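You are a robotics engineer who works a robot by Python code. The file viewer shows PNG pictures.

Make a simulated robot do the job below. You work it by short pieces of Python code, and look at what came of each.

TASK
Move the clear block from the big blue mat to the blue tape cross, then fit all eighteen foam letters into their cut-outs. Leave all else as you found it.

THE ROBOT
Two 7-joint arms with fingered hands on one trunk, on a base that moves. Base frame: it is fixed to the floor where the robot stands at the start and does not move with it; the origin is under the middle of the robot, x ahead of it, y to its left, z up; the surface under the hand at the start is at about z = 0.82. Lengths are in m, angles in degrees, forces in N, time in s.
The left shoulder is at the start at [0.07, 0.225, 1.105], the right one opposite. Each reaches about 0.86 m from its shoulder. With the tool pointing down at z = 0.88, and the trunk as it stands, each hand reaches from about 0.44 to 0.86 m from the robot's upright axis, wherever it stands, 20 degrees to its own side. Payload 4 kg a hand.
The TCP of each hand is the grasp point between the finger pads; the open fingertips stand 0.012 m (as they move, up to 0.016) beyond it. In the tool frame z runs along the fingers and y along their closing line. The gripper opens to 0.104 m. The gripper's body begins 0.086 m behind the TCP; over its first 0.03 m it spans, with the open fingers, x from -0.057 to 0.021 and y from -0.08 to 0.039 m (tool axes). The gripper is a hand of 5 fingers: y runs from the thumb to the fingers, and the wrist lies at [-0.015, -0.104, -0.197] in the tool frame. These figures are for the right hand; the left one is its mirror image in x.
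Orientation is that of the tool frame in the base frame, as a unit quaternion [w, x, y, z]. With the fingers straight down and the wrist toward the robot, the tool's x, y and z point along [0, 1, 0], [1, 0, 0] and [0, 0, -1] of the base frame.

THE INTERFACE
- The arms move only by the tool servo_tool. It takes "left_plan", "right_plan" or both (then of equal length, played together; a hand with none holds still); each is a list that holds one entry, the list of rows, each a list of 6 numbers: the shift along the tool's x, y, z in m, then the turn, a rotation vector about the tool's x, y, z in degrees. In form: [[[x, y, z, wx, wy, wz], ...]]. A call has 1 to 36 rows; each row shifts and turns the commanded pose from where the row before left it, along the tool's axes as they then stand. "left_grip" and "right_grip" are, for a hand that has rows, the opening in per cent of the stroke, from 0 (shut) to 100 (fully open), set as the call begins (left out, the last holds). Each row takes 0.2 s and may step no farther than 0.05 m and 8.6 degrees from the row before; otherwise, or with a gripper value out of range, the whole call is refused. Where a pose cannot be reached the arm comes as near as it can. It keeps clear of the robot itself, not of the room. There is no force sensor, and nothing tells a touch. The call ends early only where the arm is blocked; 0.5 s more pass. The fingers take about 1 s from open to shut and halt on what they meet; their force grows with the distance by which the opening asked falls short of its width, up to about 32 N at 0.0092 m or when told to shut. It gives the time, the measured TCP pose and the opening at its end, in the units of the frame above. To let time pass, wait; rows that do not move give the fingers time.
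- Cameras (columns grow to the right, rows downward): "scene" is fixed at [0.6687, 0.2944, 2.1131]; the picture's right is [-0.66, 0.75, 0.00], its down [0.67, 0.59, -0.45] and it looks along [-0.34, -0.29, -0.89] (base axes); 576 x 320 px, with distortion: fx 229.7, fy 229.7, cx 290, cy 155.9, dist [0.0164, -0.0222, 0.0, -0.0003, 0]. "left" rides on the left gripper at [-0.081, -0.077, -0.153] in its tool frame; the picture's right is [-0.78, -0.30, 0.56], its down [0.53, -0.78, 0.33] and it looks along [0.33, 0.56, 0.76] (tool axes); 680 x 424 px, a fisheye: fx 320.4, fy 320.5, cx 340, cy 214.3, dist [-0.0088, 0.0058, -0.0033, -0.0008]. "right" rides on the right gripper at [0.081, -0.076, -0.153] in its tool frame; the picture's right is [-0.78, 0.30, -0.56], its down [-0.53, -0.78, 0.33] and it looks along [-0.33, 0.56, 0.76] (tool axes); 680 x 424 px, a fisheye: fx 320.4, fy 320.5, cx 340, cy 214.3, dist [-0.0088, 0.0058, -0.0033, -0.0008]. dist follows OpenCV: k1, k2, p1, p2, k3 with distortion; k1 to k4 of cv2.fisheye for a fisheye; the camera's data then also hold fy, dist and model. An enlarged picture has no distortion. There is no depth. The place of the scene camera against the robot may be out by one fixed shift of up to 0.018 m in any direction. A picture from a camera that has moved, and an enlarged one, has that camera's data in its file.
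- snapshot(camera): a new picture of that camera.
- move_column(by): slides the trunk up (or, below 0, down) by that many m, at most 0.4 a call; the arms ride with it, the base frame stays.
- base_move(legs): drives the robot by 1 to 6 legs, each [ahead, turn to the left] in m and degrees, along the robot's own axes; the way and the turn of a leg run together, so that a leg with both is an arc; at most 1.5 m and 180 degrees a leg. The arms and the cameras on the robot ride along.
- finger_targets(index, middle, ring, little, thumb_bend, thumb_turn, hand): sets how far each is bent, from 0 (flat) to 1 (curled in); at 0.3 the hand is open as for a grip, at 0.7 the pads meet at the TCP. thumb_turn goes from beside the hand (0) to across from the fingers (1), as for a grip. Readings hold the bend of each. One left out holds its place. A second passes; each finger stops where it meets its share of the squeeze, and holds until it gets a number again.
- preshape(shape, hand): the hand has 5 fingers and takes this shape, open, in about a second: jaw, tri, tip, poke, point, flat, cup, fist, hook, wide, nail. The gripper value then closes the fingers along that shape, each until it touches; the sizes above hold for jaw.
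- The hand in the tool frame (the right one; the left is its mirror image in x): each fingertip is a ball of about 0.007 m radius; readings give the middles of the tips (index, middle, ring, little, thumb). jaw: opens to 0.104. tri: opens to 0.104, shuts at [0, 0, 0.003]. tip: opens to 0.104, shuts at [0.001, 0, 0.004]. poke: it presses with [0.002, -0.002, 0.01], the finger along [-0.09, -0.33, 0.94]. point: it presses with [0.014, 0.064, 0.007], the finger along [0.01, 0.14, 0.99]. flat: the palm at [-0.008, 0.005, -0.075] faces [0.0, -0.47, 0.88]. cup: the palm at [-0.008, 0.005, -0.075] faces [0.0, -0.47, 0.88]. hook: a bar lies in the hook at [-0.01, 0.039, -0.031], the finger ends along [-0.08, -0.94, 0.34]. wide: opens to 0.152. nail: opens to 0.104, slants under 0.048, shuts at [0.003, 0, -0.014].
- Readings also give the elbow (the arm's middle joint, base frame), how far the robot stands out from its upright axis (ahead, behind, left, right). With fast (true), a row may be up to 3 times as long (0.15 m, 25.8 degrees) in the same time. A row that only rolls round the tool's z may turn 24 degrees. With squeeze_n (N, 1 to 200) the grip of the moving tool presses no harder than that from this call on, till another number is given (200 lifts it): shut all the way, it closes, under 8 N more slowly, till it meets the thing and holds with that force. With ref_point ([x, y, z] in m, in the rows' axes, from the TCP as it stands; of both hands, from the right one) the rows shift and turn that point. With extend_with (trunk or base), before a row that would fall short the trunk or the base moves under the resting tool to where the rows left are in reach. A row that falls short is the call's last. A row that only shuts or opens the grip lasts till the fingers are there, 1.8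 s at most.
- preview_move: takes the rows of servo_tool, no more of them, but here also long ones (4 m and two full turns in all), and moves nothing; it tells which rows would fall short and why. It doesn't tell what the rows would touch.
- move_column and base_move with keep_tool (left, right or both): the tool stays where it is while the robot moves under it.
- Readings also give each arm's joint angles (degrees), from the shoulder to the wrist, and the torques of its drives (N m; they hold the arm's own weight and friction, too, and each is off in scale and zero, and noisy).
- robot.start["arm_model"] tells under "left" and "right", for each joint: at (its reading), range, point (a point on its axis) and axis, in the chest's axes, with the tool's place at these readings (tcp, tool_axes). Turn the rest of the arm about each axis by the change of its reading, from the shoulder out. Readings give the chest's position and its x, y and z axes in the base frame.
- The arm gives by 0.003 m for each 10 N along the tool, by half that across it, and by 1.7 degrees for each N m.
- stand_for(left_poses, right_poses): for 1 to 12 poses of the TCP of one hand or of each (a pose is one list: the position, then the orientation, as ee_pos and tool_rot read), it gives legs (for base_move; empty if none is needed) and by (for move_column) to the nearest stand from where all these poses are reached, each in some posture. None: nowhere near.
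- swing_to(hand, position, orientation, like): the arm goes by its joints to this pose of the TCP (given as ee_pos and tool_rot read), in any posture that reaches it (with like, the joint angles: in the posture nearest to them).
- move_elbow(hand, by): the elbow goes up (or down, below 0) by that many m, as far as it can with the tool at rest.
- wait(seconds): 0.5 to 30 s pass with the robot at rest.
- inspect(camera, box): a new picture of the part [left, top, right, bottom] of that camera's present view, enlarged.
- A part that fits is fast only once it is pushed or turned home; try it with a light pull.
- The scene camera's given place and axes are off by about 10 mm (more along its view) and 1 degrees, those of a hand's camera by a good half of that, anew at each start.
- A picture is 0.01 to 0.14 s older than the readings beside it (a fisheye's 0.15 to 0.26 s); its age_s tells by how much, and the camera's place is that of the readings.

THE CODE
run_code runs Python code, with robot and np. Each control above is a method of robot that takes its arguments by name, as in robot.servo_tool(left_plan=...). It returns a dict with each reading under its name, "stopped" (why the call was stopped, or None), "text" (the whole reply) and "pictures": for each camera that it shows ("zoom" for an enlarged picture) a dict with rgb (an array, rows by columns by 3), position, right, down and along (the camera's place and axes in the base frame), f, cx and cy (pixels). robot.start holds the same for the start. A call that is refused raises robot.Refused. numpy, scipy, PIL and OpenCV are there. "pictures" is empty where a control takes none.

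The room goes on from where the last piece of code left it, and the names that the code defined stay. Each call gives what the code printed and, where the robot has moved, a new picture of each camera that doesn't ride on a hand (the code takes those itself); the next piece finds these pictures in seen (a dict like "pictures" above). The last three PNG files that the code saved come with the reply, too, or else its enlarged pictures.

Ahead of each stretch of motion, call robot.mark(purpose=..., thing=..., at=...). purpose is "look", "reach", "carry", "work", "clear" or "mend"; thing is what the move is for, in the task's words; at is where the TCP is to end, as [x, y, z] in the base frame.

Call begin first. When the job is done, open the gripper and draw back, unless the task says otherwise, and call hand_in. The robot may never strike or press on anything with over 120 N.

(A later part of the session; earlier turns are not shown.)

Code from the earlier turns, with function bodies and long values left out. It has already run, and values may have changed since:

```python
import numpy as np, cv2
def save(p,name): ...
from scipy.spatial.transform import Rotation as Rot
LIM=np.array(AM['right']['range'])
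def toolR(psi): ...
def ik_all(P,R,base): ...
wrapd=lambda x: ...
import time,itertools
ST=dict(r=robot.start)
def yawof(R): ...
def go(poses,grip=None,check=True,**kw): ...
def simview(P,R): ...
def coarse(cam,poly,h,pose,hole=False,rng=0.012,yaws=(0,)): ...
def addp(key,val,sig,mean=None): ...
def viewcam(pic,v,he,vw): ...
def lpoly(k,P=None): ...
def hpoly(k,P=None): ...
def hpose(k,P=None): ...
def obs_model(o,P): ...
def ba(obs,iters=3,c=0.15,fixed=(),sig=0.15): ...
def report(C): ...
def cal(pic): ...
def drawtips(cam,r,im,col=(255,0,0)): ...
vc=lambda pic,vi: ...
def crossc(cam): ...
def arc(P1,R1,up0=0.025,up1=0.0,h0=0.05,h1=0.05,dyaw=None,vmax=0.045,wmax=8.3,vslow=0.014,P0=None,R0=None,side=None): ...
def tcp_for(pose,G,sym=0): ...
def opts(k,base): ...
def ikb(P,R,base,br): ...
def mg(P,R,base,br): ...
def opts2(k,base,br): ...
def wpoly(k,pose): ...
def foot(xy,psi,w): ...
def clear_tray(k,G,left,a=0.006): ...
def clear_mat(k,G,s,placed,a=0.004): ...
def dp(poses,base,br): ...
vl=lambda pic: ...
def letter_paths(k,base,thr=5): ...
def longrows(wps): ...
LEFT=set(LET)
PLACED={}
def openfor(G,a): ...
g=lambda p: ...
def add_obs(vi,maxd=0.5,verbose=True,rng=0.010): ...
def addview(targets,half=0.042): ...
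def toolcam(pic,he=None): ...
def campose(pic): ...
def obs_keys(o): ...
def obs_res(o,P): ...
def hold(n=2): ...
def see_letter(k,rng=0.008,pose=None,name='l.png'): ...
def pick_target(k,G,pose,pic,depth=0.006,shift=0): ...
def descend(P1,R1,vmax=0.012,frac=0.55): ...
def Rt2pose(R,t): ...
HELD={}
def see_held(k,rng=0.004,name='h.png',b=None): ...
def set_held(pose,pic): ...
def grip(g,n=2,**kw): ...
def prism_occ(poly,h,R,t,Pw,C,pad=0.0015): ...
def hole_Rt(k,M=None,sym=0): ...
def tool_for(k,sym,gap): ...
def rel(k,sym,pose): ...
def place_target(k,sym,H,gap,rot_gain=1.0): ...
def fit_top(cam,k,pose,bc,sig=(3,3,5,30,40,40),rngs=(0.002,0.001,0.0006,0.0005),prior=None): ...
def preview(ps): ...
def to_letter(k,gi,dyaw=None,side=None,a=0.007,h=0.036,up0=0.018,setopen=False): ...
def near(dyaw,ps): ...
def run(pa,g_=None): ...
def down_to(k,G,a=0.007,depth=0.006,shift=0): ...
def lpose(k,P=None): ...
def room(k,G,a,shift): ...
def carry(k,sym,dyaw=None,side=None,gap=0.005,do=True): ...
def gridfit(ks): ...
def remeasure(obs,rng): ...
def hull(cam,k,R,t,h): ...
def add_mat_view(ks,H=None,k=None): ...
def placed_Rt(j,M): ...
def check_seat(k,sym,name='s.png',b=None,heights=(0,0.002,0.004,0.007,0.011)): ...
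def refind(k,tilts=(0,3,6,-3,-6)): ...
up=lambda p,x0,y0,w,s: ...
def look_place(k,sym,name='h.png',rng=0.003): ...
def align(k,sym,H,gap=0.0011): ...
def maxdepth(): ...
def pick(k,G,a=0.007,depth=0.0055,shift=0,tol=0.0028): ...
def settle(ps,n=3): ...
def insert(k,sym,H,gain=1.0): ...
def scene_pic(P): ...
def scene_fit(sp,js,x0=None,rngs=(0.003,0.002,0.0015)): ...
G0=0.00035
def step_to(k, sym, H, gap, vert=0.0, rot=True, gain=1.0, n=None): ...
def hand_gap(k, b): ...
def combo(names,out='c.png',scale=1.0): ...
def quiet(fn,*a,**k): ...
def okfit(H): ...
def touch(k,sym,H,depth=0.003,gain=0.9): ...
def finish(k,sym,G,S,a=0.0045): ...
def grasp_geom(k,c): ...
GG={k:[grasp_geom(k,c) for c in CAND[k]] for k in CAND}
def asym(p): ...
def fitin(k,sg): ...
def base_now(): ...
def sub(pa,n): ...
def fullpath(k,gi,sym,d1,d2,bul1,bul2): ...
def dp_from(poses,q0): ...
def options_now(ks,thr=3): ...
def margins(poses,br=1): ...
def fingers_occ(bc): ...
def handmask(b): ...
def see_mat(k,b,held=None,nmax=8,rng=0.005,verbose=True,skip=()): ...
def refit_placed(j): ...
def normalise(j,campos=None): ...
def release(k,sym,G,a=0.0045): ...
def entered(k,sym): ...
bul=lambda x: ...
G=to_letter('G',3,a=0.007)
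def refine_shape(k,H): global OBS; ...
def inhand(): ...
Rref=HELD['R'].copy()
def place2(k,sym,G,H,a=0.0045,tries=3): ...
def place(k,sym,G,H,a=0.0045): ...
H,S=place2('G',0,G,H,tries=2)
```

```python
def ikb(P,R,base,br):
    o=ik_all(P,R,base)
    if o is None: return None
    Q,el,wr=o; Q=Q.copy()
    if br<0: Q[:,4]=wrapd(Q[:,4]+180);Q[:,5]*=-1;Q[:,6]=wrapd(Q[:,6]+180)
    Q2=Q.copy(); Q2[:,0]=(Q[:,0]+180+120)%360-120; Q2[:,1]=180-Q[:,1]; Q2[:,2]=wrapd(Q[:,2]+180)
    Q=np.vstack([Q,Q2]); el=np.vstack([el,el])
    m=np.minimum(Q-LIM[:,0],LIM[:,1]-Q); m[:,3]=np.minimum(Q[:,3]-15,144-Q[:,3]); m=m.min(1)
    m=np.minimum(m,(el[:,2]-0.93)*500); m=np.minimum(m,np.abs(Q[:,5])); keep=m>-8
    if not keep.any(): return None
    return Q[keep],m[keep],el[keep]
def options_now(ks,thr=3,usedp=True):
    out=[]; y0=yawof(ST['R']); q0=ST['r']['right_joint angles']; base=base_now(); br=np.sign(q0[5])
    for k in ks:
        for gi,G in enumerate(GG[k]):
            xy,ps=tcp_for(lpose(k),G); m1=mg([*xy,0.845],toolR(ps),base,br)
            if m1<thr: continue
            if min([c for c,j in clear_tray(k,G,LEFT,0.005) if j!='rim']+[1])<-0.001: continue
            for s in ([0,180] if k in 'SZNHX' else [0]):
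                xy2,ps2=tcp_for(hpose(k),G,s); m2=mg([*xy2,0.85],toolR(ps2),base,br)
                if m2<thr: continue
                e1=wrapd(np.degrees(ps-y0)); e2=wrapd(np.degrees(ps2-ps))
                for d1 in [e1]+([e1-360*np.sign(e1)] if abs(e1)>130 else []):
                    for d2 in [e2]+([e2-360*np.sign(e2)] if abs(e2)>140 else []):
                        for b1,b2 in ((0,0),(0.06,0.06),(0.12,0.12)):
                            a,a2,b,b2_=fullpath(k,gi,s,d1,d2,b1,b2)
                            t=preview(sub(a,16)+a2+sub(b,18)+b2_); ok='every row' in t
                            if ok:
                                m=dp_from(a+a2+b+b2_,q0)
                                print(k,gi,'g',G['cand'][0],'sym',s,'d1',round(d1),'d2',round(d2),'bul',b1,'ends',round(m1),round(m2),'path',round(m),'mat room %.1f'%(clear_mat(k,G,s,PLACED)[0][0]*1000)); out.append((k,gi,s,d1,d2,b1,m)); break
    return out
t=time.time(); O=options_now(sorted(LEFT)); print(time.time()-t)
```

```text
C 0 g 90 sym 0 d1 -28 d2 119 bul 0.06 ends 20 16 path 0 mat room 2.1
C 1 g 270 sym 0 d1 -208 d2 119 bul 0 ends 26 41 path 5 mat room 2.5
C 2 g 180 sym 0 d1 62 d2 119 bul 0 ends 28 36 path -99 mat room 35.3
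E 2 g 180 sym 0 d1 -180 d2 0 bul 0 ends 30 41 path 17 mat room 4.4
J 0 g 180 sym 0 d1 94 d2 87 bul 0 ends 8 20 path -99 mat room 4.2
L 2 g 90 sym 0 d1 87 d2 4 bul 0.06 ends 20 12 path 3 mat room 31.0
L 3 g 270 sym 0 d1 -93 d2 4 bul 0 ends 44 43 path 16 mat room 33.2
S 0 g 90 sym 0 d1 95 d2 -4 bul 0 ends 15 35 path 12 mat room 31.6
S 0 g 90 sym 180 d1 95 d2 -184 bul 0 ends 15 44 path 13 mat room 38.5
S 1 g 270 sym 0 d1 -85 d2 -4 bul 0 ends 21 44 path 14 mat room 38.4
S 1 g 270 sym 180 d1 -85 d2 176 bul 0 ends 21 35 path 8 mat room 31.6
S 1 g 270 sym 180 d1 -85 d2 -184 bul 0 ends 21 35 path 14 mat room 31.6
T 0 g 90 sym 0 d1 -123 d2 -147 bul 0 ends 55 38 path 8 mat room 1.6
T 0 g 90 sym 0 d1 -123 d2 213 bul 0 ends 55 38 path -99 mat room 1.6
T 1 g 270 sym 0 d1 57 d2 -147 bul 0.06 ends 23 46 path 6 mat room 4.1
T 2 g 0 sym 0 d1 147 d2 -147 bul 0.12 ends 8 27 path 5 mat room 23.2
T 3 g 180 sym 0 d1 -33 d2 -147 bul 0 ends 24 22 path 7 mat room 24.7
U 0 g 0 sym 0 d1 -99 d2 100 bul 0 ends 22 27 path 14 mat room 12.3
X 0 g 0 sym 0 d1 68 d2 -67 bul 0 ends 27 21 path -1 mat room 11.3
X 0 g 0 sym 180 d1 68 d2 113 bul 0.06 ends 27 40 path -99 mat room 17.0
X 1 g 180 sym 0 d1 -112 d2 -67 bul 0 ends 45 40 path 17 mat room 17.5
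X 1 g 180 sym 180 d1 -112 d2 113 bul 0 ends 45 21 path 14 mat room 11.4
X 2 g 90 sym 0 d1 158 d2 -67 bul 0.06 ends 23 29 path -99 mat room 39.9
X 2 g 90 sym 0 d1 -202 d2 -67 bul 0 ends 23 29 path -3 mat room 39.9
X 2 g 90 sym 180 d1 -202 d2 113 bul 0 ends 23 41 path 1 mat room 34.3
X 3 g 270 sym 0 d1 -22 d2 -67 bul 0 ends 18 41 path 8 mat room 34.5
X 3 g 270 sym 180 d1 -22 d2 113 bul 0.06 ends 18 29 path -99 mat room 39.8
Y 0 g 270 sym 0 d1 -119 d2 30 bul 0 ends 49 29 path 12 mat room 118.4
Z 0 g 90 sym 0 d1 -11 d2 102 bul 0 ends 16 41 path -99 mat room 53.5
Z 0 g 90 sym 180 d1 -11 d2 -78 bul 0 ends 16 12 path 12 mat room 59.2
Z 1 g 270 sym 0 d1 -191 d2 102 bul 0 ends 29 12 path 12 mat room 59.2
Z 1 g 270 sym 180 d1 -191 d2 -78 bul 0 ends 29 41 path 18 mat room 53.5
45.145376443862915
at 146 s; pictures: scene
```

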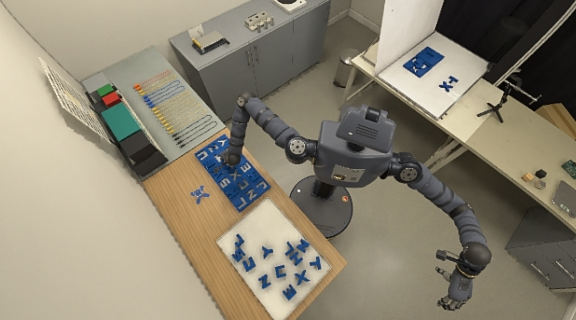

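```python
SQ=14
def pick(k,G,a=0.007,depth=0.006,shift=0,tol=0.0028):
    e=down_to(k,G,a=a,depth=depth,shift=shift)
    if np.abs(e[:2]).max()>tol or abs(e[2])>0.0021: print('off',e); return None
    grip(0,n=6,squeeze_n=SQ); ST['open']=0
    H=see_held(k,rng=0.006,name='l.png')
    if H['inl']>0.8 and H['s']>0.2: refine_shape(k,H); H=see_held(k,name='l.png')
    H['ok']=H['inl']>0.8 and H['s']>0.2 and np.abs(H['pose'][4:]).max()<0.06 and ST['r']['right_width']>0.004
    return H
ST['matoff']=[-0.0003,-0.0015,-0.0005]
G=to_letter('Z',0,dyaw=-11,a=0.007,setopen=True)
H=pick('Z',G)
if H and H['ok']: H=carry('Z',180,dyaw=-78,gap=0.0068)
```

```text
room on tray [('U', np.float64(31.3)), ('U', np.float64(38.3)), ('rim', np.float64(39.8))]
21 rows
t 150.2 P [0.7618 0.2254 0.8813] yaw -109.58 z [-0.    -0.002 -1.   ] w 0.0631 q [78.9, 15.9, -107.5, 37.5, -91.3, 104.7, -17.5] el [0.59, 0.1092, 1.1861] stop None | err mm [ 2.1 -0.8 -0.1] [-0.11  0.02 -0.2 ]
letter Z score 0.28 90 inl 0.94 vs model [ 3.5  1.8  0.3 -2.1  8.   0.2]
move [  1.6   2.8 -34.5] dyaw -0.06
t 151.9 P [0.7611 0.2295 0.8457] yaw -109.45 z [-0.    -0.002 -1.   ] w 0.0631 q [74.6, 10.8, -108.1, 27.4, -92.2, 101.6, -21.6] el [0.5758, 0.1371, 1.1568] stop None | err mm [-0.2  0.5 -1.2] [-0.11  0.02 -0.01]
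letter Z score 0.29 95 inl 0.96 vs model [-0.2  0.8  0.4  0.7 -0.7  0.4]
move [ 1.6 -0.5 -0. ] dyaw -0.00
t 154.3 P [0.7612 0.2295 0.8458] yaw -109.45 z [-0.    -0.002 -1.   ] w 0.045 q [74.6, 10.9, -108.1, 27.4, -92.2, 101.6, -21.5] el [0.574, 0.133, 1.1607] stop None | err mm [-0.1  0.5 -1.1] [-0.11  0.02 -0.01]
tips [[0.0078, 0.0291, 0.0034], [-0.0092, 0.0292, 0.0044], [0.0002, -0.0319, 0.0031]]
held Z score 0.27 77 inl 0.87 shift mm [0.28 1.62 0.22] deg [0.5  1.03 0.67] t [ 1.4 -1.6 -2.5]
n 604 med 0.046 inl 0.967 step 0.98
n 603 med 0.046 inl 0.967 step 0.16
   outline change 0.04 [44.27 50.62]
held Z score 0.27 77 inl 0.88 shift mm [0.11 0.01 0.04] deg [0.02 0.98 0.66] t [ 1.5 -1.7 -2.5]
24 rows every row is in reach
t 159.9 P [ 0.4389 -0.5279  0.8633] yaw 171.72 z [-0.017 -0.014 -1.   ] w 0.045 q [126.9, 112.4, -147.5, 29.1, -100.4, 97.2, -36.3] el [0.3728, -0.2979, 1.173] stop None | err mm [ 0.6 -0.8 -0.4] [-0.06 -0.1   0.05]
[[0.0078, 0.0291, 0.0034], [-0.0092, 0.0292, 0.0044], [0.0002, -0.0319, 0.0031]]
held Z score 0.26 78 inl 0.97 shift mm [ 0.05 -0.5  -0.32] deg [ 0.28 -0.42  0.39] t [ 2.  -1.8 -2.2]
mat Z:22/0.06 U:99/0.03 Y:42/0.06 g:65/0.08 X:41/0.03 inl 0.98 off [ 1.  -4.9 -0.9] [ 0.13 -0.02  0.07]
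   bottom vs cut-out: du 2.07 dv -0.74 gap 6.12 (5.7..6.5) rot [0.33 0.6  0.32] free -1.36
at 160 s; pictures: scene, l.png, h.png, r.png
```

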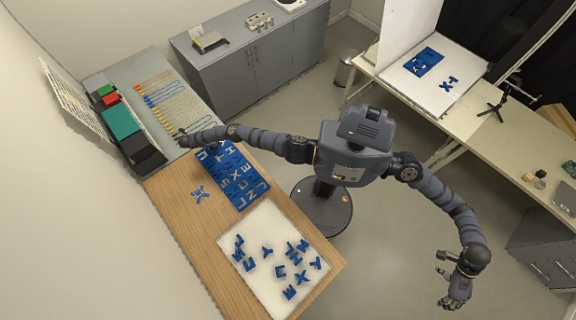

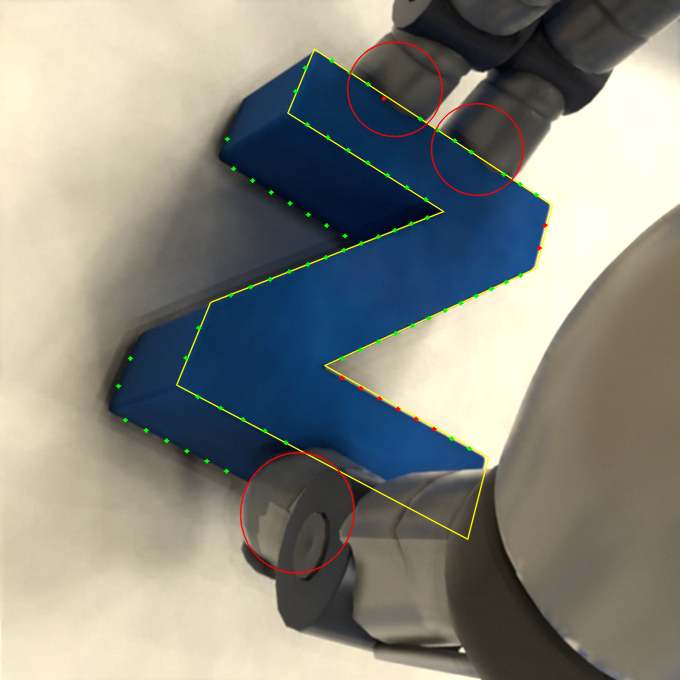

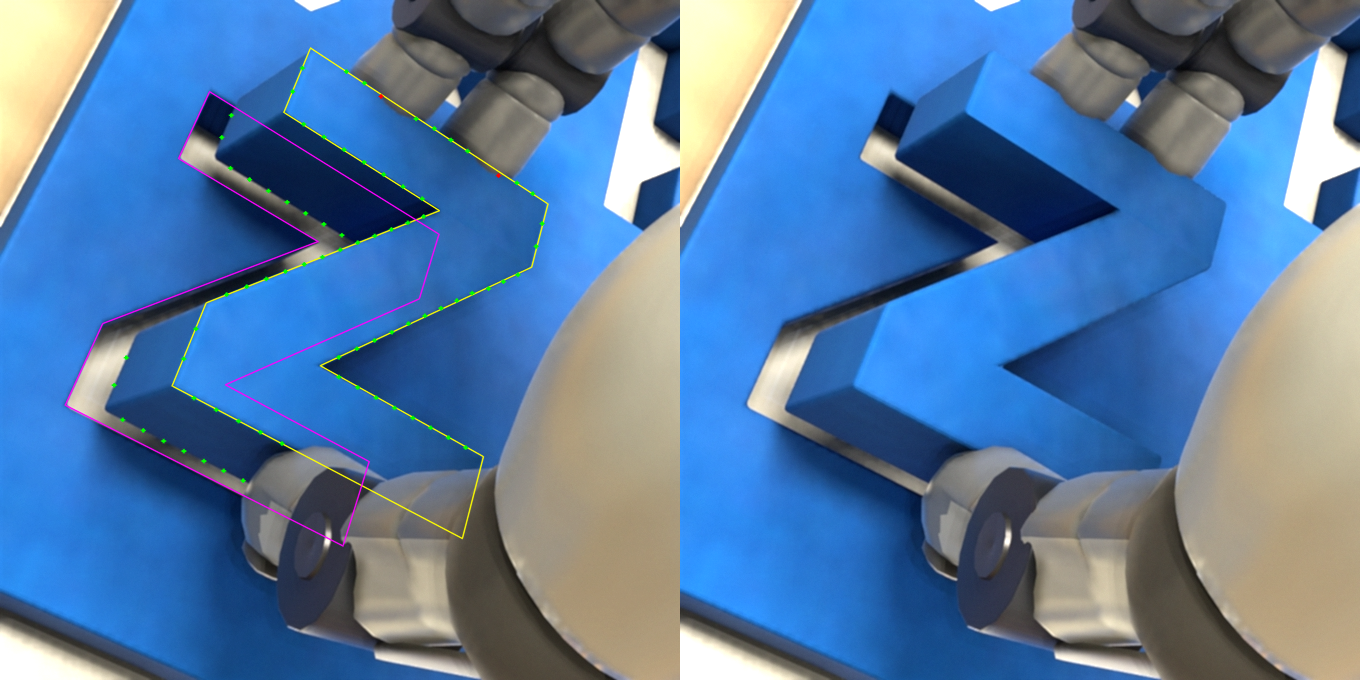

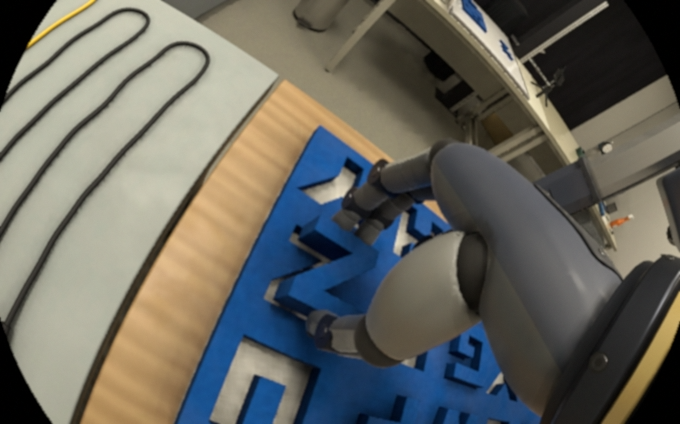

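```python
H,S=place('Z',180,G,H)
```

```text
move [-1.   -1.94 -3.58] [ 0.    0.   -0.32]
t 161.2 P [ 0.4382 -0.5301  0.8594] yaw 171.23 z [-0.016 -0.012 -1.   ] w 0.045 q [131.4, 112.8, -147.8, 26.2, -104.5, 97.7, -37.6] el [0.3752, -0.2953, 1.1641] stop None | err mm [ 0.9 -1.1 -0.8] [ 0.1  -0.11 -0.11]
held Z score 0.26 79 inl 0.99 shift mm [ 0.09 -0.14  0.21] deg [ 0.06 -0.49  0.34] t [ 2.  -1.8 -2.2]
mat Z:19/0.10 U:97/0.03 Y:41/0.06 g:64/0.07 X:34/0.03 inl 0.98 off [ 0.6 -5.  -0.4] [ 0.12 -0.01  0.06]
   bottom vs cut-out: du 0.04 dv 1.10 gap 2.40 (2.0..2.8) rot [ 0.27  0.66 -0.14] free -0.21
   move [ 0.98 -0.17 -0.5 ] [0. 0. 0.]
t 162.3 P [ 0.4382 -0.53    0.8605] yaw 171.23 z [-0.016 -0.012 -1.   ] w 0.045 q [131.6, 113.6, -144.0, 27.0, -108.2, 98.9, -37.6] el [0.3719, -0.2947, 1.1623] stop None | err mm [-0.  -0.8  0.8] [ 0.1  -0.11 -0.11]
held Z score 0.26 78 inl 0.99 shift mm [ 0.05 -0.08  0.11] deg [-0.02 -0.47  0.31] t [ 2.  -1.7 -2.1]
mat Z:19/0.04 U:101/0.04 Y:41/0.05 g:64/0.05 X:33/0.05 inl 0.98 off [ 0.5 -5.  -0.6] [0.14 0.04 0.07]
   bottom vs cut-out: du 0.14 dv 0.43 gap 2.56 (2.2..2.9) rot [ 0.18  0.64 -0.15] free 0.45
   move [ 0.36 -0.16 -5.21] [0. 0. 0.]
t 163.6 P [ 0.4383 -0.5301  0.8559] yaw 171.23 z [-0.016 -0.012 -1.   ] w 0.045 q [138.3, 115.1, -138.9, 24.6, -119.9, 100.5, -39.6] el [0.3745, -0.288, 1.1518] stop None | err mm [-0.3 -0.8  1.5] [ 0.1  -0.11 -0.11]
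mat U:100/0.04 Y:39/0.07 g:56/0.05 X:21/0.05 inl 0.99 off [ 1.4 -4.  -0.8] [0.06 0.16 0.13]
   seat Z du 0.18 dv -0.32 proud 9.14 (8.6..9.7) rot [ 0.34  0.98 -0.01] 93 inl 0.95
   hand gap -2.94 in
t 164.3 P [ 0.4391 -0.5305  0.8523] yaw 171.24 z [-0.015 -0.01  -1.   ] w 0.045 q [140.9, 115.8, -136.2, 23.8, -125.1, 101.1, -40.5] el [0.3759, -0.2879, 1.1418] stop None | err mm [ 0.5 -1.2  1.9] [ 0.18 -0.2  -0.11]
t 166.1 P [ 0.439  -0.5306  0.8523] yaw 171.39 z [-0.019 -0.014 -1.   ] w 0.0618 q [140.8, 115.8, -136.3, 23.8, -125.1, 101.0, -40.4] el [0.3759, -0.2879, 1.1418] stop None | err mm [ 0.4 -1.3  1.9] [-0.05  0.06  0.05]
tips [[0.0088, 0.0377, 0.0048], [-0.0093, 0.0381, 0.0044], [0.0001, -0.039, 0.0031]]
mat U:90/0.03 Y:35/0.06 g:50/0.04 X:19/0.05 inl 0.98 off [ 0.2 -3.7 -1.1] [0.17 0.12 0.06]
   seat Z du -0.03 dv -0.01 proud 1.32 (1.0..1.6) rot [-0.34  0.35  0.13] 108 inl 0.99
   NOT SEATED
at 166 s; pictures: scene, h.png, s0.png, s.png
```

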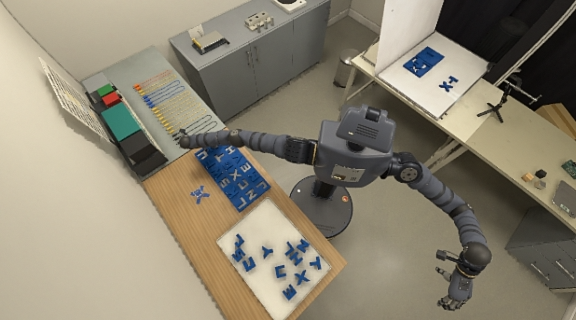

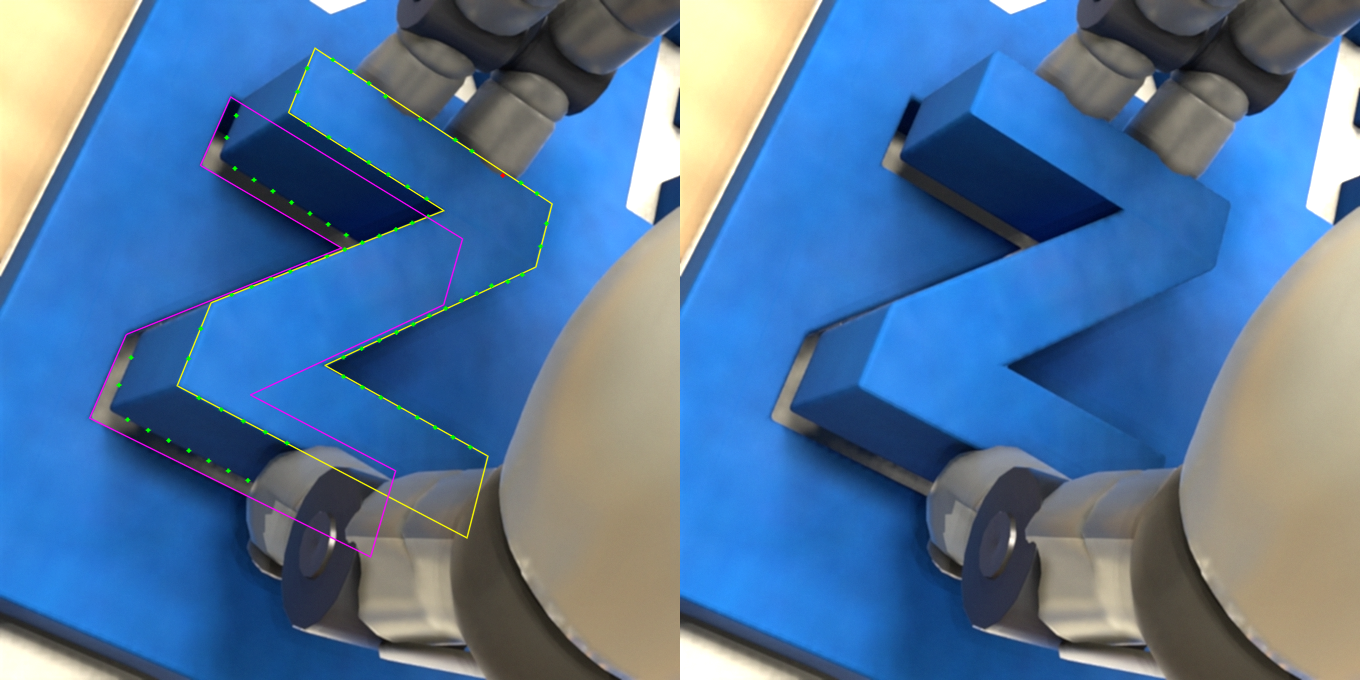

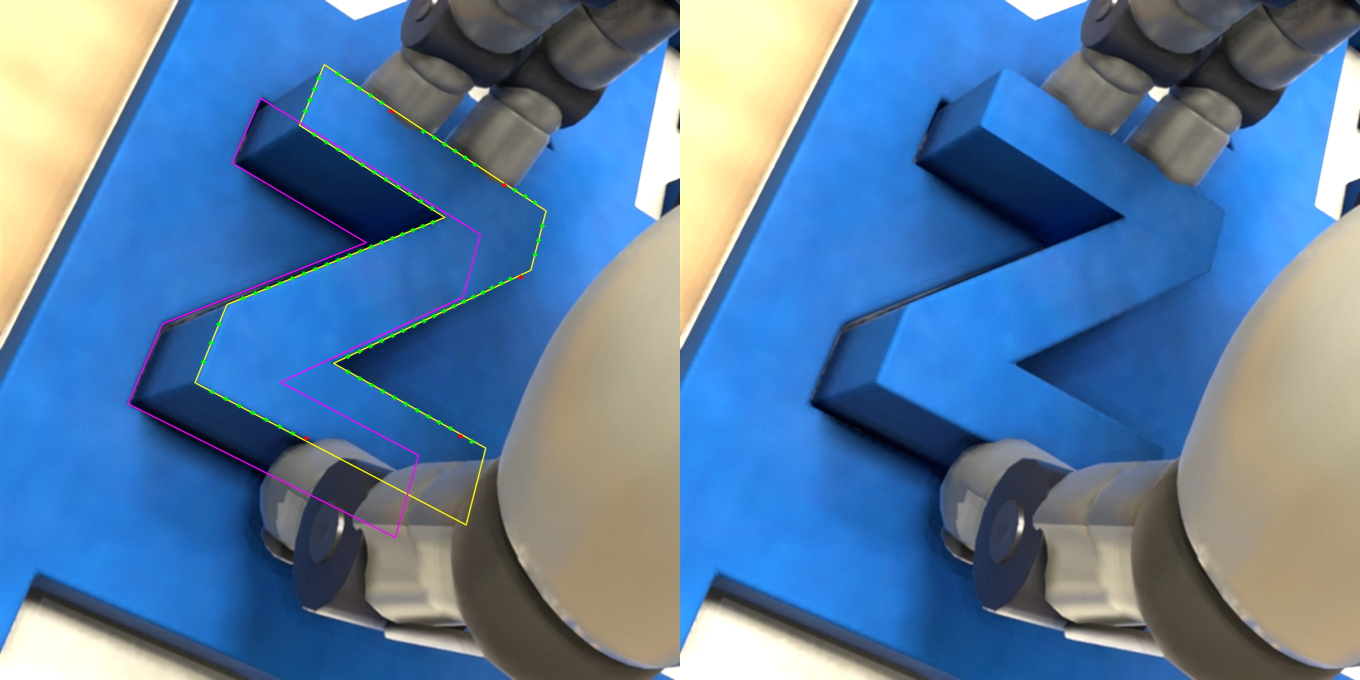

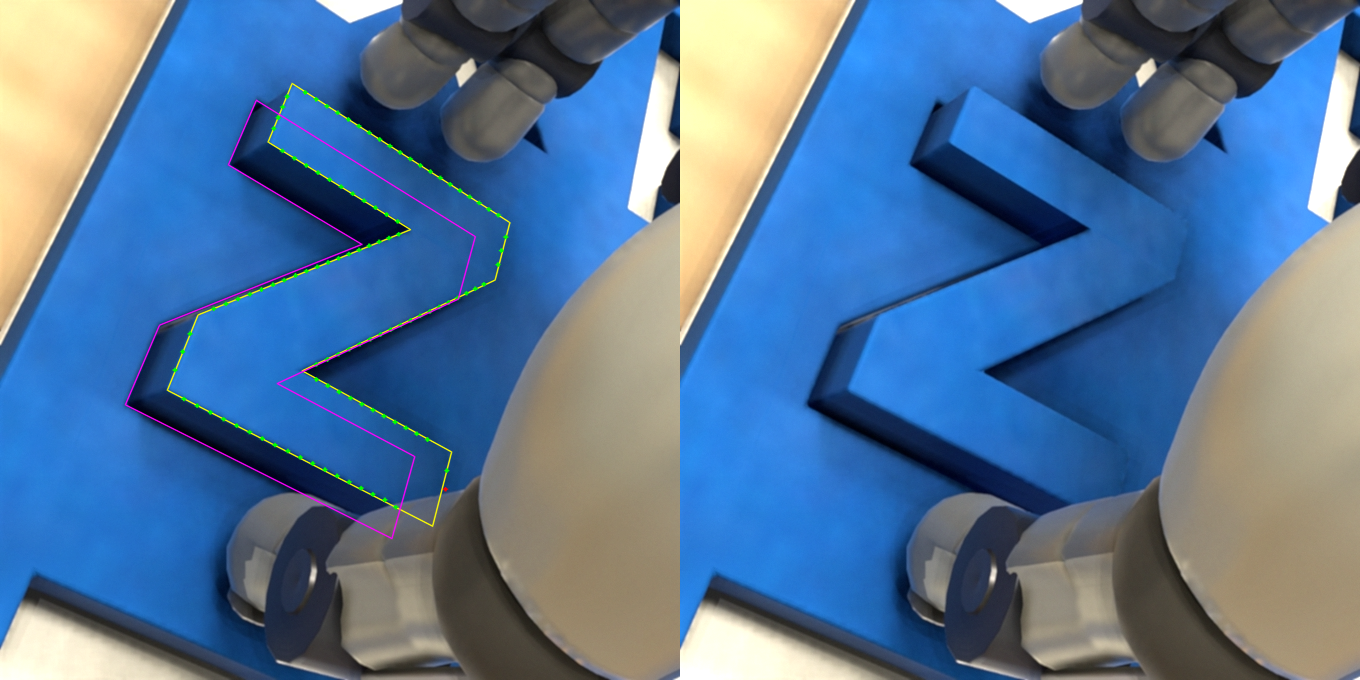

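```python
import inspect as _i
print(S.keys(), S['proud'], S['rv'])
o=options_now('UY')
```

```text
dict_keys(['proud', 'top', 'c', 'rv', 'pic', 'base', 'seated']) 0.0013246186359028595 [-0.33620059  0.35199994  0.13425453]
U 0 g 0 sym 0 d1 -9 d2 100 bul 0 ends 22 27 path 12 mat room 12.3
Y 0 g 270 sym 0 d1 -29 d2 30 bul 0 ends 49 25 path 12 mat room 13.3
at 166 s; pictures: scene
```

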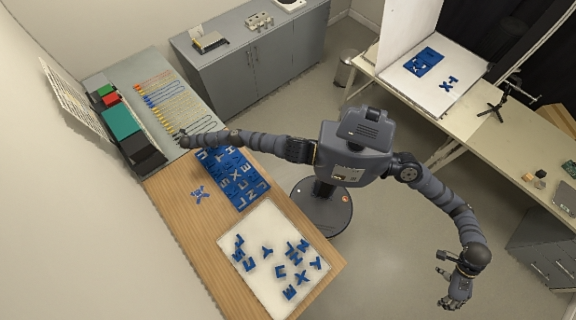

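```python
S2=check_seat('Z',180)
print(PLACED['Z'])
save(S2['base'],'r.png')
```

```text
mat U:88/0.03 Y:35/0.06 g:50/0.05 inl 0.97 off [ 0.2 -3.7 -1.1] [0.17 0.11 0.06]
   seat Z du -0.00 dv 0.00 proud 1.27 (1.0..1.5) rot [-0.28  0.36  0.14] 108 inl 0.99
(array([[-0.99997673,  0.00246755, -0.00635973],
       [-0.00243691, -0.99998541, -0.00482116],
       [-0.00637154, -0.00480555,  0.99996815]]), array([ 3.31833885e-07, -4.47975754e-06,  1.11016923e-02]))
at 166 s; pictures: s.png, r.png
```

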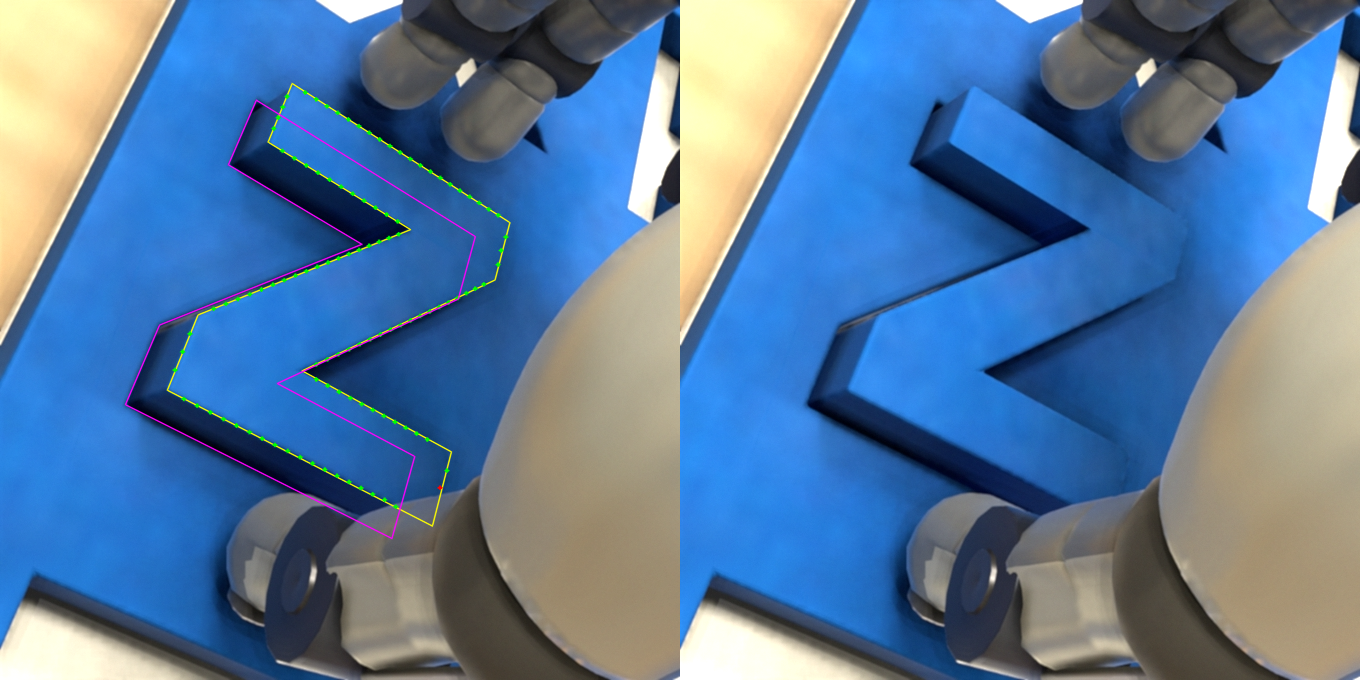

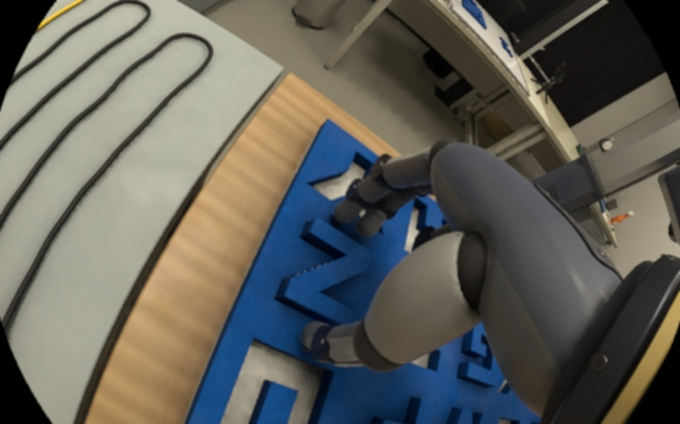

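```python
normalise('Z',cal(S2['pic'])['position'])
print(GG['U'][0], openfor(GG['U'][0],0.007), ST['open'])
print(room('U',GG['U'][0],0.007,0) if 'room' in globals() else '')
G=to_letter('U',0,dyaw=-9,a=0.007)
pose,pic,s,inl=see_letter('U'); print(pose, lpose('U'), s, inl)
```

```text
{'g': np.float64(0.0), 'c': array([0., 0.]), 'w': np.float64(0.048999999999998364), 'wmax': np.float64(0.048999999999998364), 'ex': array([-0.,  1.]), 'ey': array([1., 0.]), 'ys': array([ 0.0315,  0.0315, -0.0315]), 'cand': (0, 0, 0)} 59.97692307692151 59.23076923076922
[(0.6, 'rim'), (5.5, 'U'), (25.0, 'Y'), (28.0, 'S')]
room on tray [('rim', np.float64(0.6)), ('rim', np.float64(7.4)), ('Y', np.float64(25.0))]
22 rows
t 170.7 P [0.7548 0.1145 0.8828] yaw 162.75 z [ 0.001 -0.002 -1.   ] w 0.0618 q [81.4, 40.8, -115.6, 43.6, -44.3, 90.6, 42.0] el [0.6099, -0.033, 1.2085] stop None | err mm [-0.4  0.1  1.4] [-0.09 -0.07  0.34]
letter U score 0.28 101 inl 0.74 vs model [ 3.4  1.4 -1.   1.   0.7 -3.5]
[ 7.58622343e-01  1.15724072e-01  8.46688847e-01  2.83573695e+00
  6.62674008e-04 -3.50090356e-03] [0.75523307 0.11435808 0.84767547 2.83474059 0.         0.        ] 0.2768226745397697 0.7425742574257426
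at 171 s; pictures: scene, l.png
```

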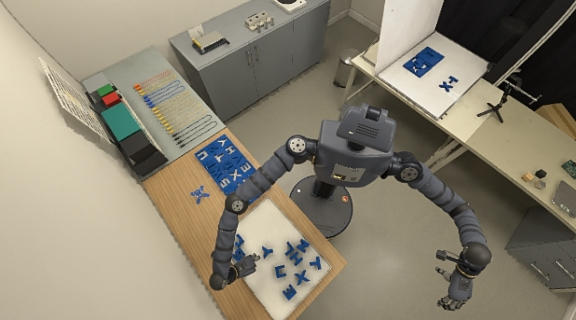

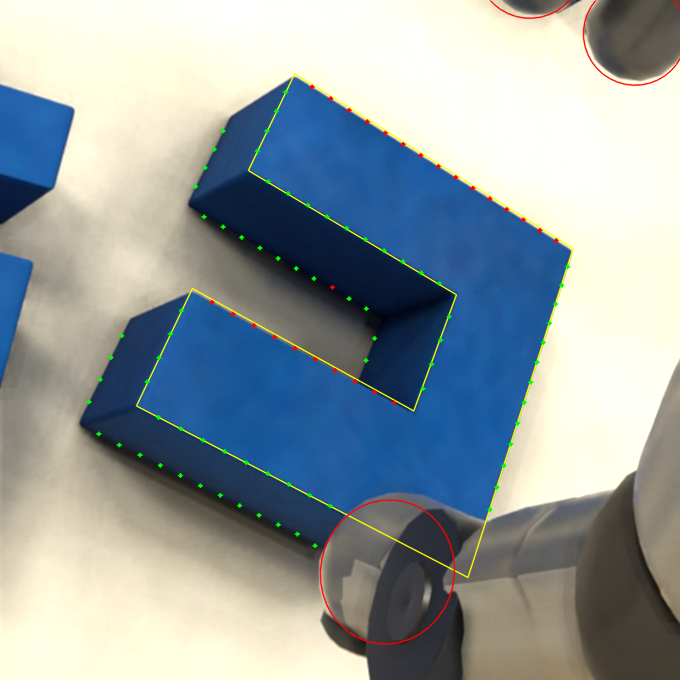

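```python
b=robot.snapshot(camera='right')['pictures']['right']; save(b,'r.png')
for a_,sh in ((0.007,0),(0.007,0.002),(0.007,-0.002),(0.006,0.002),(0.006,-0.002)): print(a_,sh,room('U',G,a_,sh))
```

```text
0.007 0 [(0.6, 'rim'), (5.5, 'U'), (25.0, 'Y'), (28.0, 'S')]
0.007 0.002 [(2.5, 'rim'), (3.5, 'U'), (23.1, 'Y'), (28.2, 'S')]
0.007 -0.002 [(-1.4, 'rim'), (4.9, 'U'), (26.8, 'Y'), (28.0, 'S')]
0.006 0.002 [(2.5, 'U'), (3.5, 'rim'), (24.0, 'Y'), (28.3, 'S')]
0.006 -0.002 [(-0.4, 'rim'), (3.9, 'U'), (27.8, 'Y'), (28.0, 'S')]
at 171 s; pictures: r.png
```

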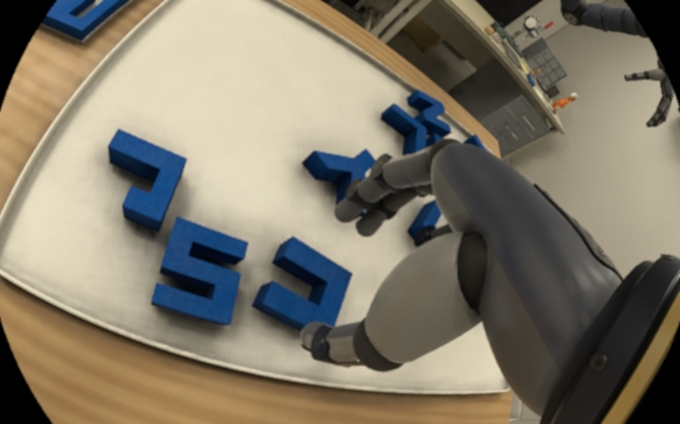

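```python
def down_to(k,G,a=0.007,depth=0.006,shift=0):
    pose,pic,s,inl=see_letter(k); assert s>0.22 and inl>0.7
    Pt,Rt=pick_target(k,G,pose,pic,depth,shift); g_=openfor(G,a)
    if abs(g_-ST['open'])<3.2: g_=None
    else: ST['open']=g_
    robot.mark(purpose='reach',thing='foam letter '+k,at=list(Pt))
    go(settle(descend(Pt,Rt,vmax=0.011)),grip=g_)
    pose,pic,s,inl=see_letter(k,rng=0.003,pose=pose,name='l2.png'); Pn,_=pick_target(k,G,pose,pic,depth,shift); set_held(pose,pic)
    return Pn-ST['P']
H=pick('U',G,a=0.007,depth=0.006,shift=0.0015)
print(H and H['ok'])
```

```text
letter U score 0.28 101 inl 0.73 vs model [ 3.4  1.4 -1.   0.9  0.6 -3.3]
move [  2.5   1.3 -36.5] dyaw -0.26
t 172.4 P [0.7575 0.1171 0.8439] yaw 162.27 z [ 0.001 -0.002 -1.   ] w 0.0618 q [75.5, 35.9, -114.5, 33.7, -43.4, 90.7, 37.6] el [0.6024, -0.0057, 1.1814] stop None | err mm [-0.2  1.4 -0.9] [-0.09 -0.07  0.11]
letter U score 0.29 100 inl 0.86 vs model [ 0.4 -0.8  0.5 -4.   0.7 -4.5]
move [-1.1 -0.8  0.7] dyaw 0.05
t 174.6 P [0.7576 0.1171 0.8441] yaw 162.27 z [-0.    -0.003 -1.   ] w 0.0437 q [75.5, 35.9, -114.6, 33.7, -43.4, 90.7, 37.6] el [0.6024, -0.0057, 1.1814] stop None | err mm [-0.1  1.4 -0.7] [-0.16  0.03  0.11]
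tips [[0.0082, 0.0282, 0.0036], [-0.0094, 0.0276, 0.0045], [0.0003, -0.0314, 0.0035]]
held U score 0.27 87 inl 0.89 shift mm [ 0.5  -0.21  0.43] deg [-0.32  0.31 -0.11] t [ 1.2 -1.2 -3.4]
n 771 med 0.044 inl 0.991 step 0.26
n 771 med 0.044 inl 0.984 step 0.34
   outline change 0.06 [49.14 50.49]
held U score 0.27 87 inl 0.92 shift mm [ 0.08 -0.03  0.01] deg [0.04 0.37 0.07] t [ 1.2 -1.3 -3.4]
True
at 175 s; pictures: scene, l2.png, l.png
```

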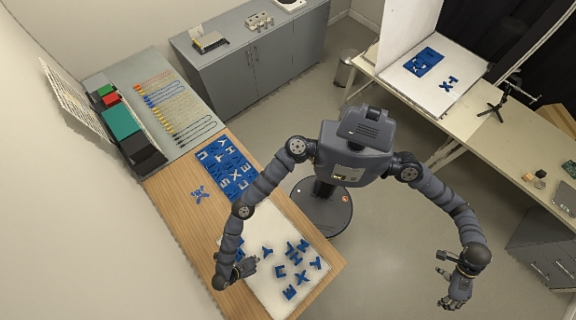

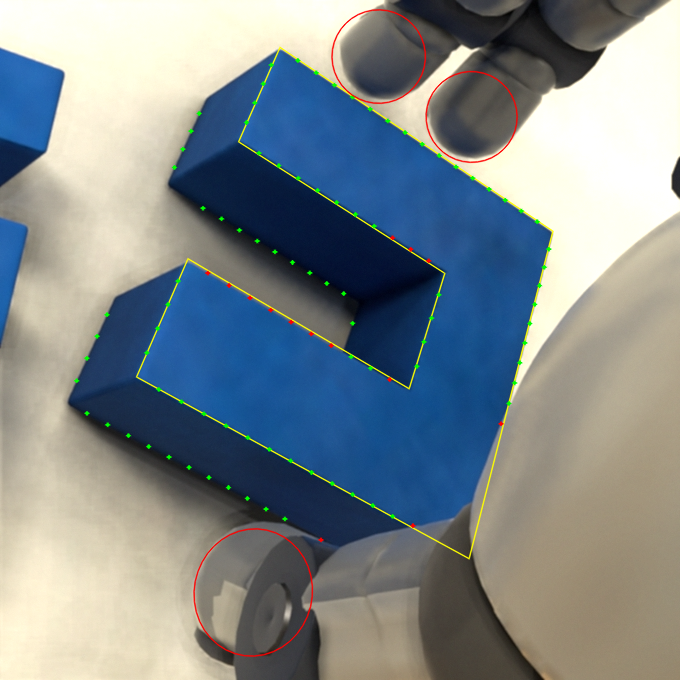

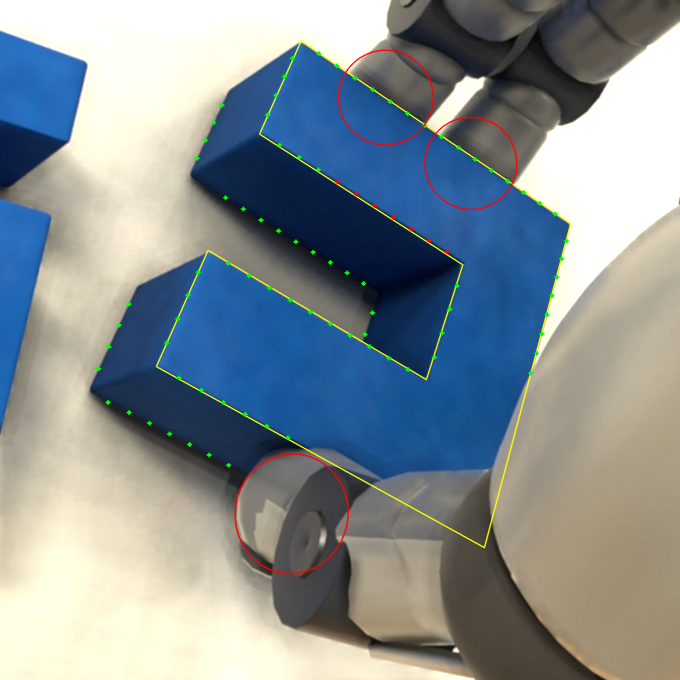

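```python
H=carry('U',0,dyaw=100,gap=0.0068)
```

```text
22 rows every row is in reach
t 179.2 P [ 0.5133 -0.5413  0.862 ] yaw -97.68 z [ 0.006  0.002 -1.   ] w 0.0433 q [90.5, 122.7, -129.1, 73.2, -124.0, 52.6, -75.7] el [0.2875, -0.3214, 1.2437] stop None | err mm [ 0.2 -1.3 -0.8] [-0.17  0.12 -0.09]
[[0.0094, 0.0281, 0.004], [-0.0094, 0.0276, 0.0045], [0.0003, -0.0314, 0.0035]]
held U score 0.24 88 inl 0.98 shift mm [0.25 0.33 0.38] deg [ 1.05  0.64 -1.  ] t [ 1.4 -1.7 -3.8]
mat U:11/0.07 f:53/0.05 Y:58/0.04 inl 0.96 off [ 1.1 -3.2  0. ] [ 0.35 -0.33  0.01]
   bottom vs cut-out: du -3.13 dv -0.78 gap 4.46 (4.0..4.9) rot [0.63 0.37 0.9 ] free -2.81
at 179 s; pictures: scene, h.png, r.png
```

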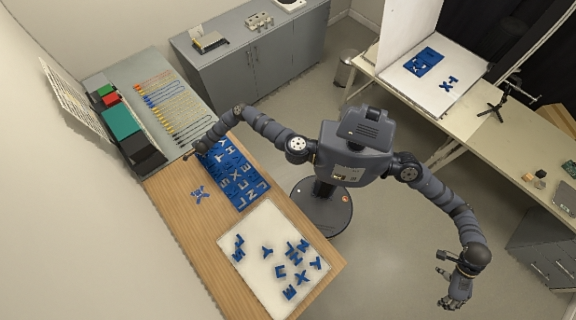

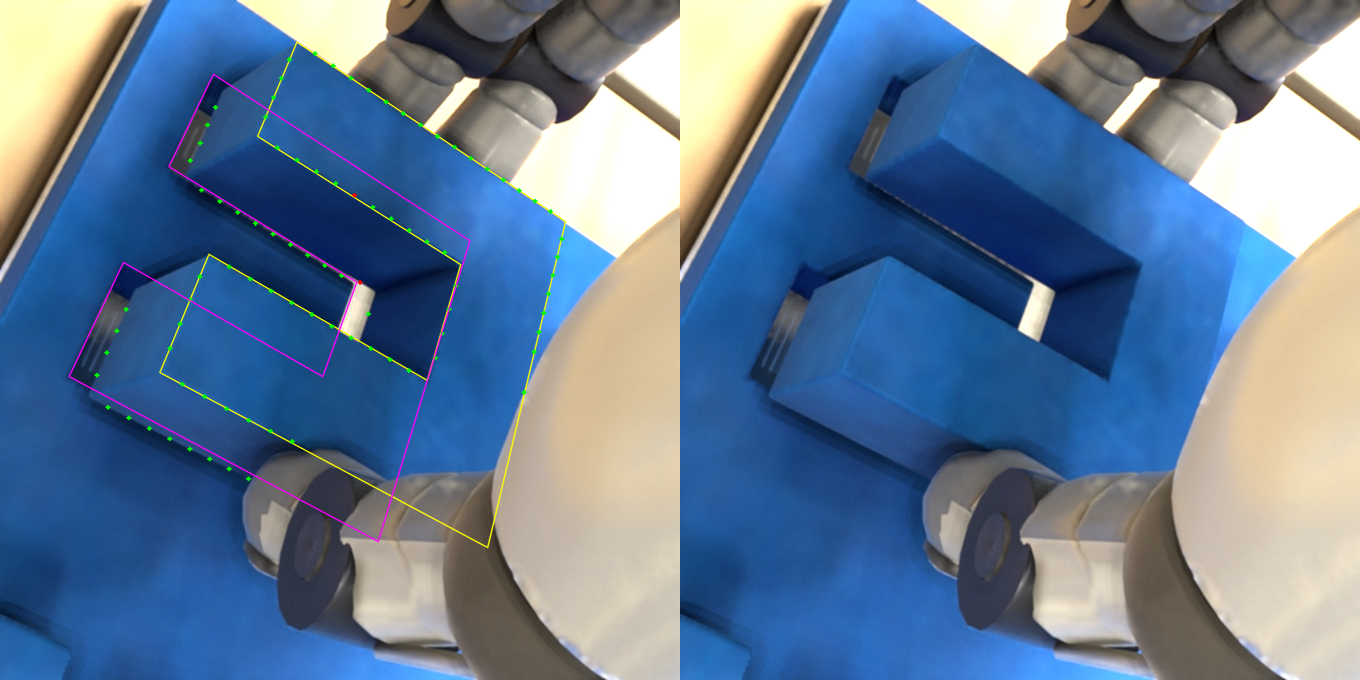

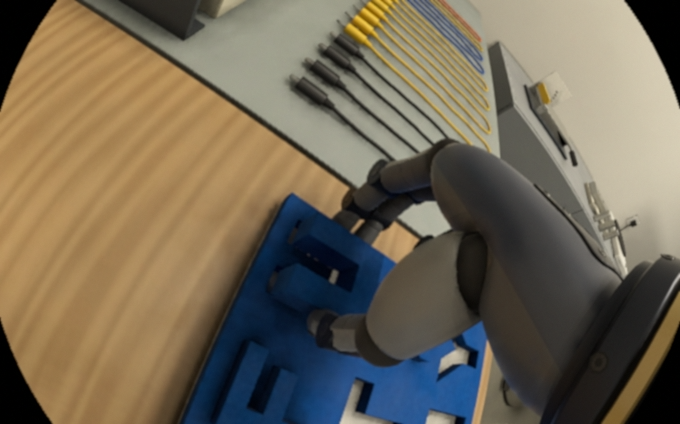

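```python
H,S=place('U',0,G,H)
```

```text
   move [ 0.33 -3.16 -1.93] [ 0.    0.   -0.89]
t 180.5 P [ 0.5134 -0.5439  0.8601] yaw -98.15 z [ 0.004  0.004 -1.   ] w 0.0433 q [90.9, 122.3, -129.7, 72.0, -123.3, 52.3, -75.9] el [0.2889, -0.3197, 1.2398] stop None | err mm [ 0.  -0.7 -0.8] [-0.04  0.23  0.34]
held U score 0.25 90 inl 0.99 shift mm [ 0.53  0.01 -0.01] deg [-1.02  0.13 -0.99] t [ 1.8 -1.6 -3.6]
mat U:26/0.08 f:54/0.08 Y:60/0.05 inl 0.98 off [ 0.5 -4.   0.5] [ 0.41 -0.2   0.2 ]
   bottom vs cut-out: du 0.56 dv 0.23 gap 3.23 (2.8..3.7) rot [ 0.82 -0.17 -0.71] free -0.12
   move [-0.12  0.51 -1.28] [0.   0.   0.71]
t 181.6 P [ 0.5141 -0.5441  0.8589] yaw -97.68 z [ 0.006  0.004 -1.   ] w 0.043 q [91.0, 122.2, -130.0, 71.9, -123.4, 51.8, -76.1] el [0.2889, -0.3197, 1.2398] stop None | err mm [ 0.8 -1.4 -0.7] [-0.05  0.11  0.09]
held U score 0.25 91 inl 0.98 shift mm [-0.43  0.08  0.12] deg [ 1.09  0.18 -0.84] t [ 1.3 -1.6 -3.5]
mat U:27/0.10 f:53/0.07 Y:63/0.05 inl 0.98 off [ 0.7 -2.9  0. ] [ 0.41 -0.23  0.08]
   bottom vs cut-out: du 0.69 dv -0.31 gap 1.97 (1.6..2.3) rot [ 0.64 -0.15  0.88] free -0.29
   move [ 0.34  0.6  -0.37] [ 0.    0.   -0.88]
t 182.7 P [ 0.5127 -0.5426  0.8605] yaw -98.49 z [ 0.006  0.002 -1.   ] w 0.043 q [90.8, 122.1, -129.8, 72.2, -123.3, 52.6, -75.4] el [0.2912, -0.3183, 1.2387] stop None | err mm [-0.9 -0.5  1.2] [-0.16  0.12  0.16]
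held U score 0.25 90 inl 0.96 shift mm [0.23 0.07 0.19] deg [-0.21  0.13 -0.88] t [ 1.4 -1.6 -3.5]
mat U:27/0.07 f:55/0.08 Y:59/0.05 inl 0.98 off [ 1.2 -2.8 -0.7] [ 0.49 -0.22  0.14]
   bottom vs cut-out: du -0.72 dv -0.23 gap 2.95 (2.5..3.4) rot [ 0.71 -0.27 -0.17] free -0.05
   move [ 0.13 -0.63 -5.61] [0. 0. 0.]
t 184.2 P [ 0.5145 -0.5429  0.855 ] yaw -98.49 z [ 0.006  0.002 -1.   ] w 0.043 q [91.7, 121.5, -131.4, 71.2, -123.2, 51.7, -75.1] el [0.2965, -0.3214, 1.2369] stop None | err mm [ 0.8 -0.2  1.4] [-0.16  0.12  0.16]
mat f:51/0.08 Y:63/0.04 inl 0.97 off [ 1.  -2.6  0.3] [ 0.26 -0.24  0.11]
   seat U du -0.30 dv 0.45 proud 9.23 (8.7..9.7) rot [ 0.32  0.84 -0.31] 82 inl 0.99
   hand gap -3.53 in
t 184.9 P [ 0.5134 -0.5438  0.8501] yaw -98.49 z [ 0.006  0.002 -1.   ] w 0.0431 q [92.2, 121.2, -132.4, 70.7, -123.1, 51.3, -74.9] el [0.2958, -0.3185, 1.236] stop None | err mm [-0.3 -1.1 -1. ] [-0.16  0.12  0.16]
t 186.8 P [ 0.5138 -0.5437  0.8502] yaw -98.49 z [ 0.006  0.002 -1.   ] w 0.0584 q [92.2, 121.2, -132.4, 70.7, -123.1, 51.3, -74.8] el [0.2958, -0.3185, 1.236] stop None | err mm [ 0.1 -1.  -0.9] [-0.16  0.12  0.16]
tips [[0.0089, 0.0357, 0.0041], [-0.0081, 0.0364, 0.0036], [0.0004, -0.0379, 0.0028]]
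mat f:51/0.07 Y:63/0.04 inl 0.97 off [ 1.  -3.4  0.3] [ 0.27 -0.23  0.07]
   seat U du 0.06 dv 0.65 proud 0.09 (-0.6..0.8) rot [-0.72  0.91 -0.16] 92 inl 0.98
   SEATED
at 187 s; pictures: scene, h.png, s0.png, s.png
```

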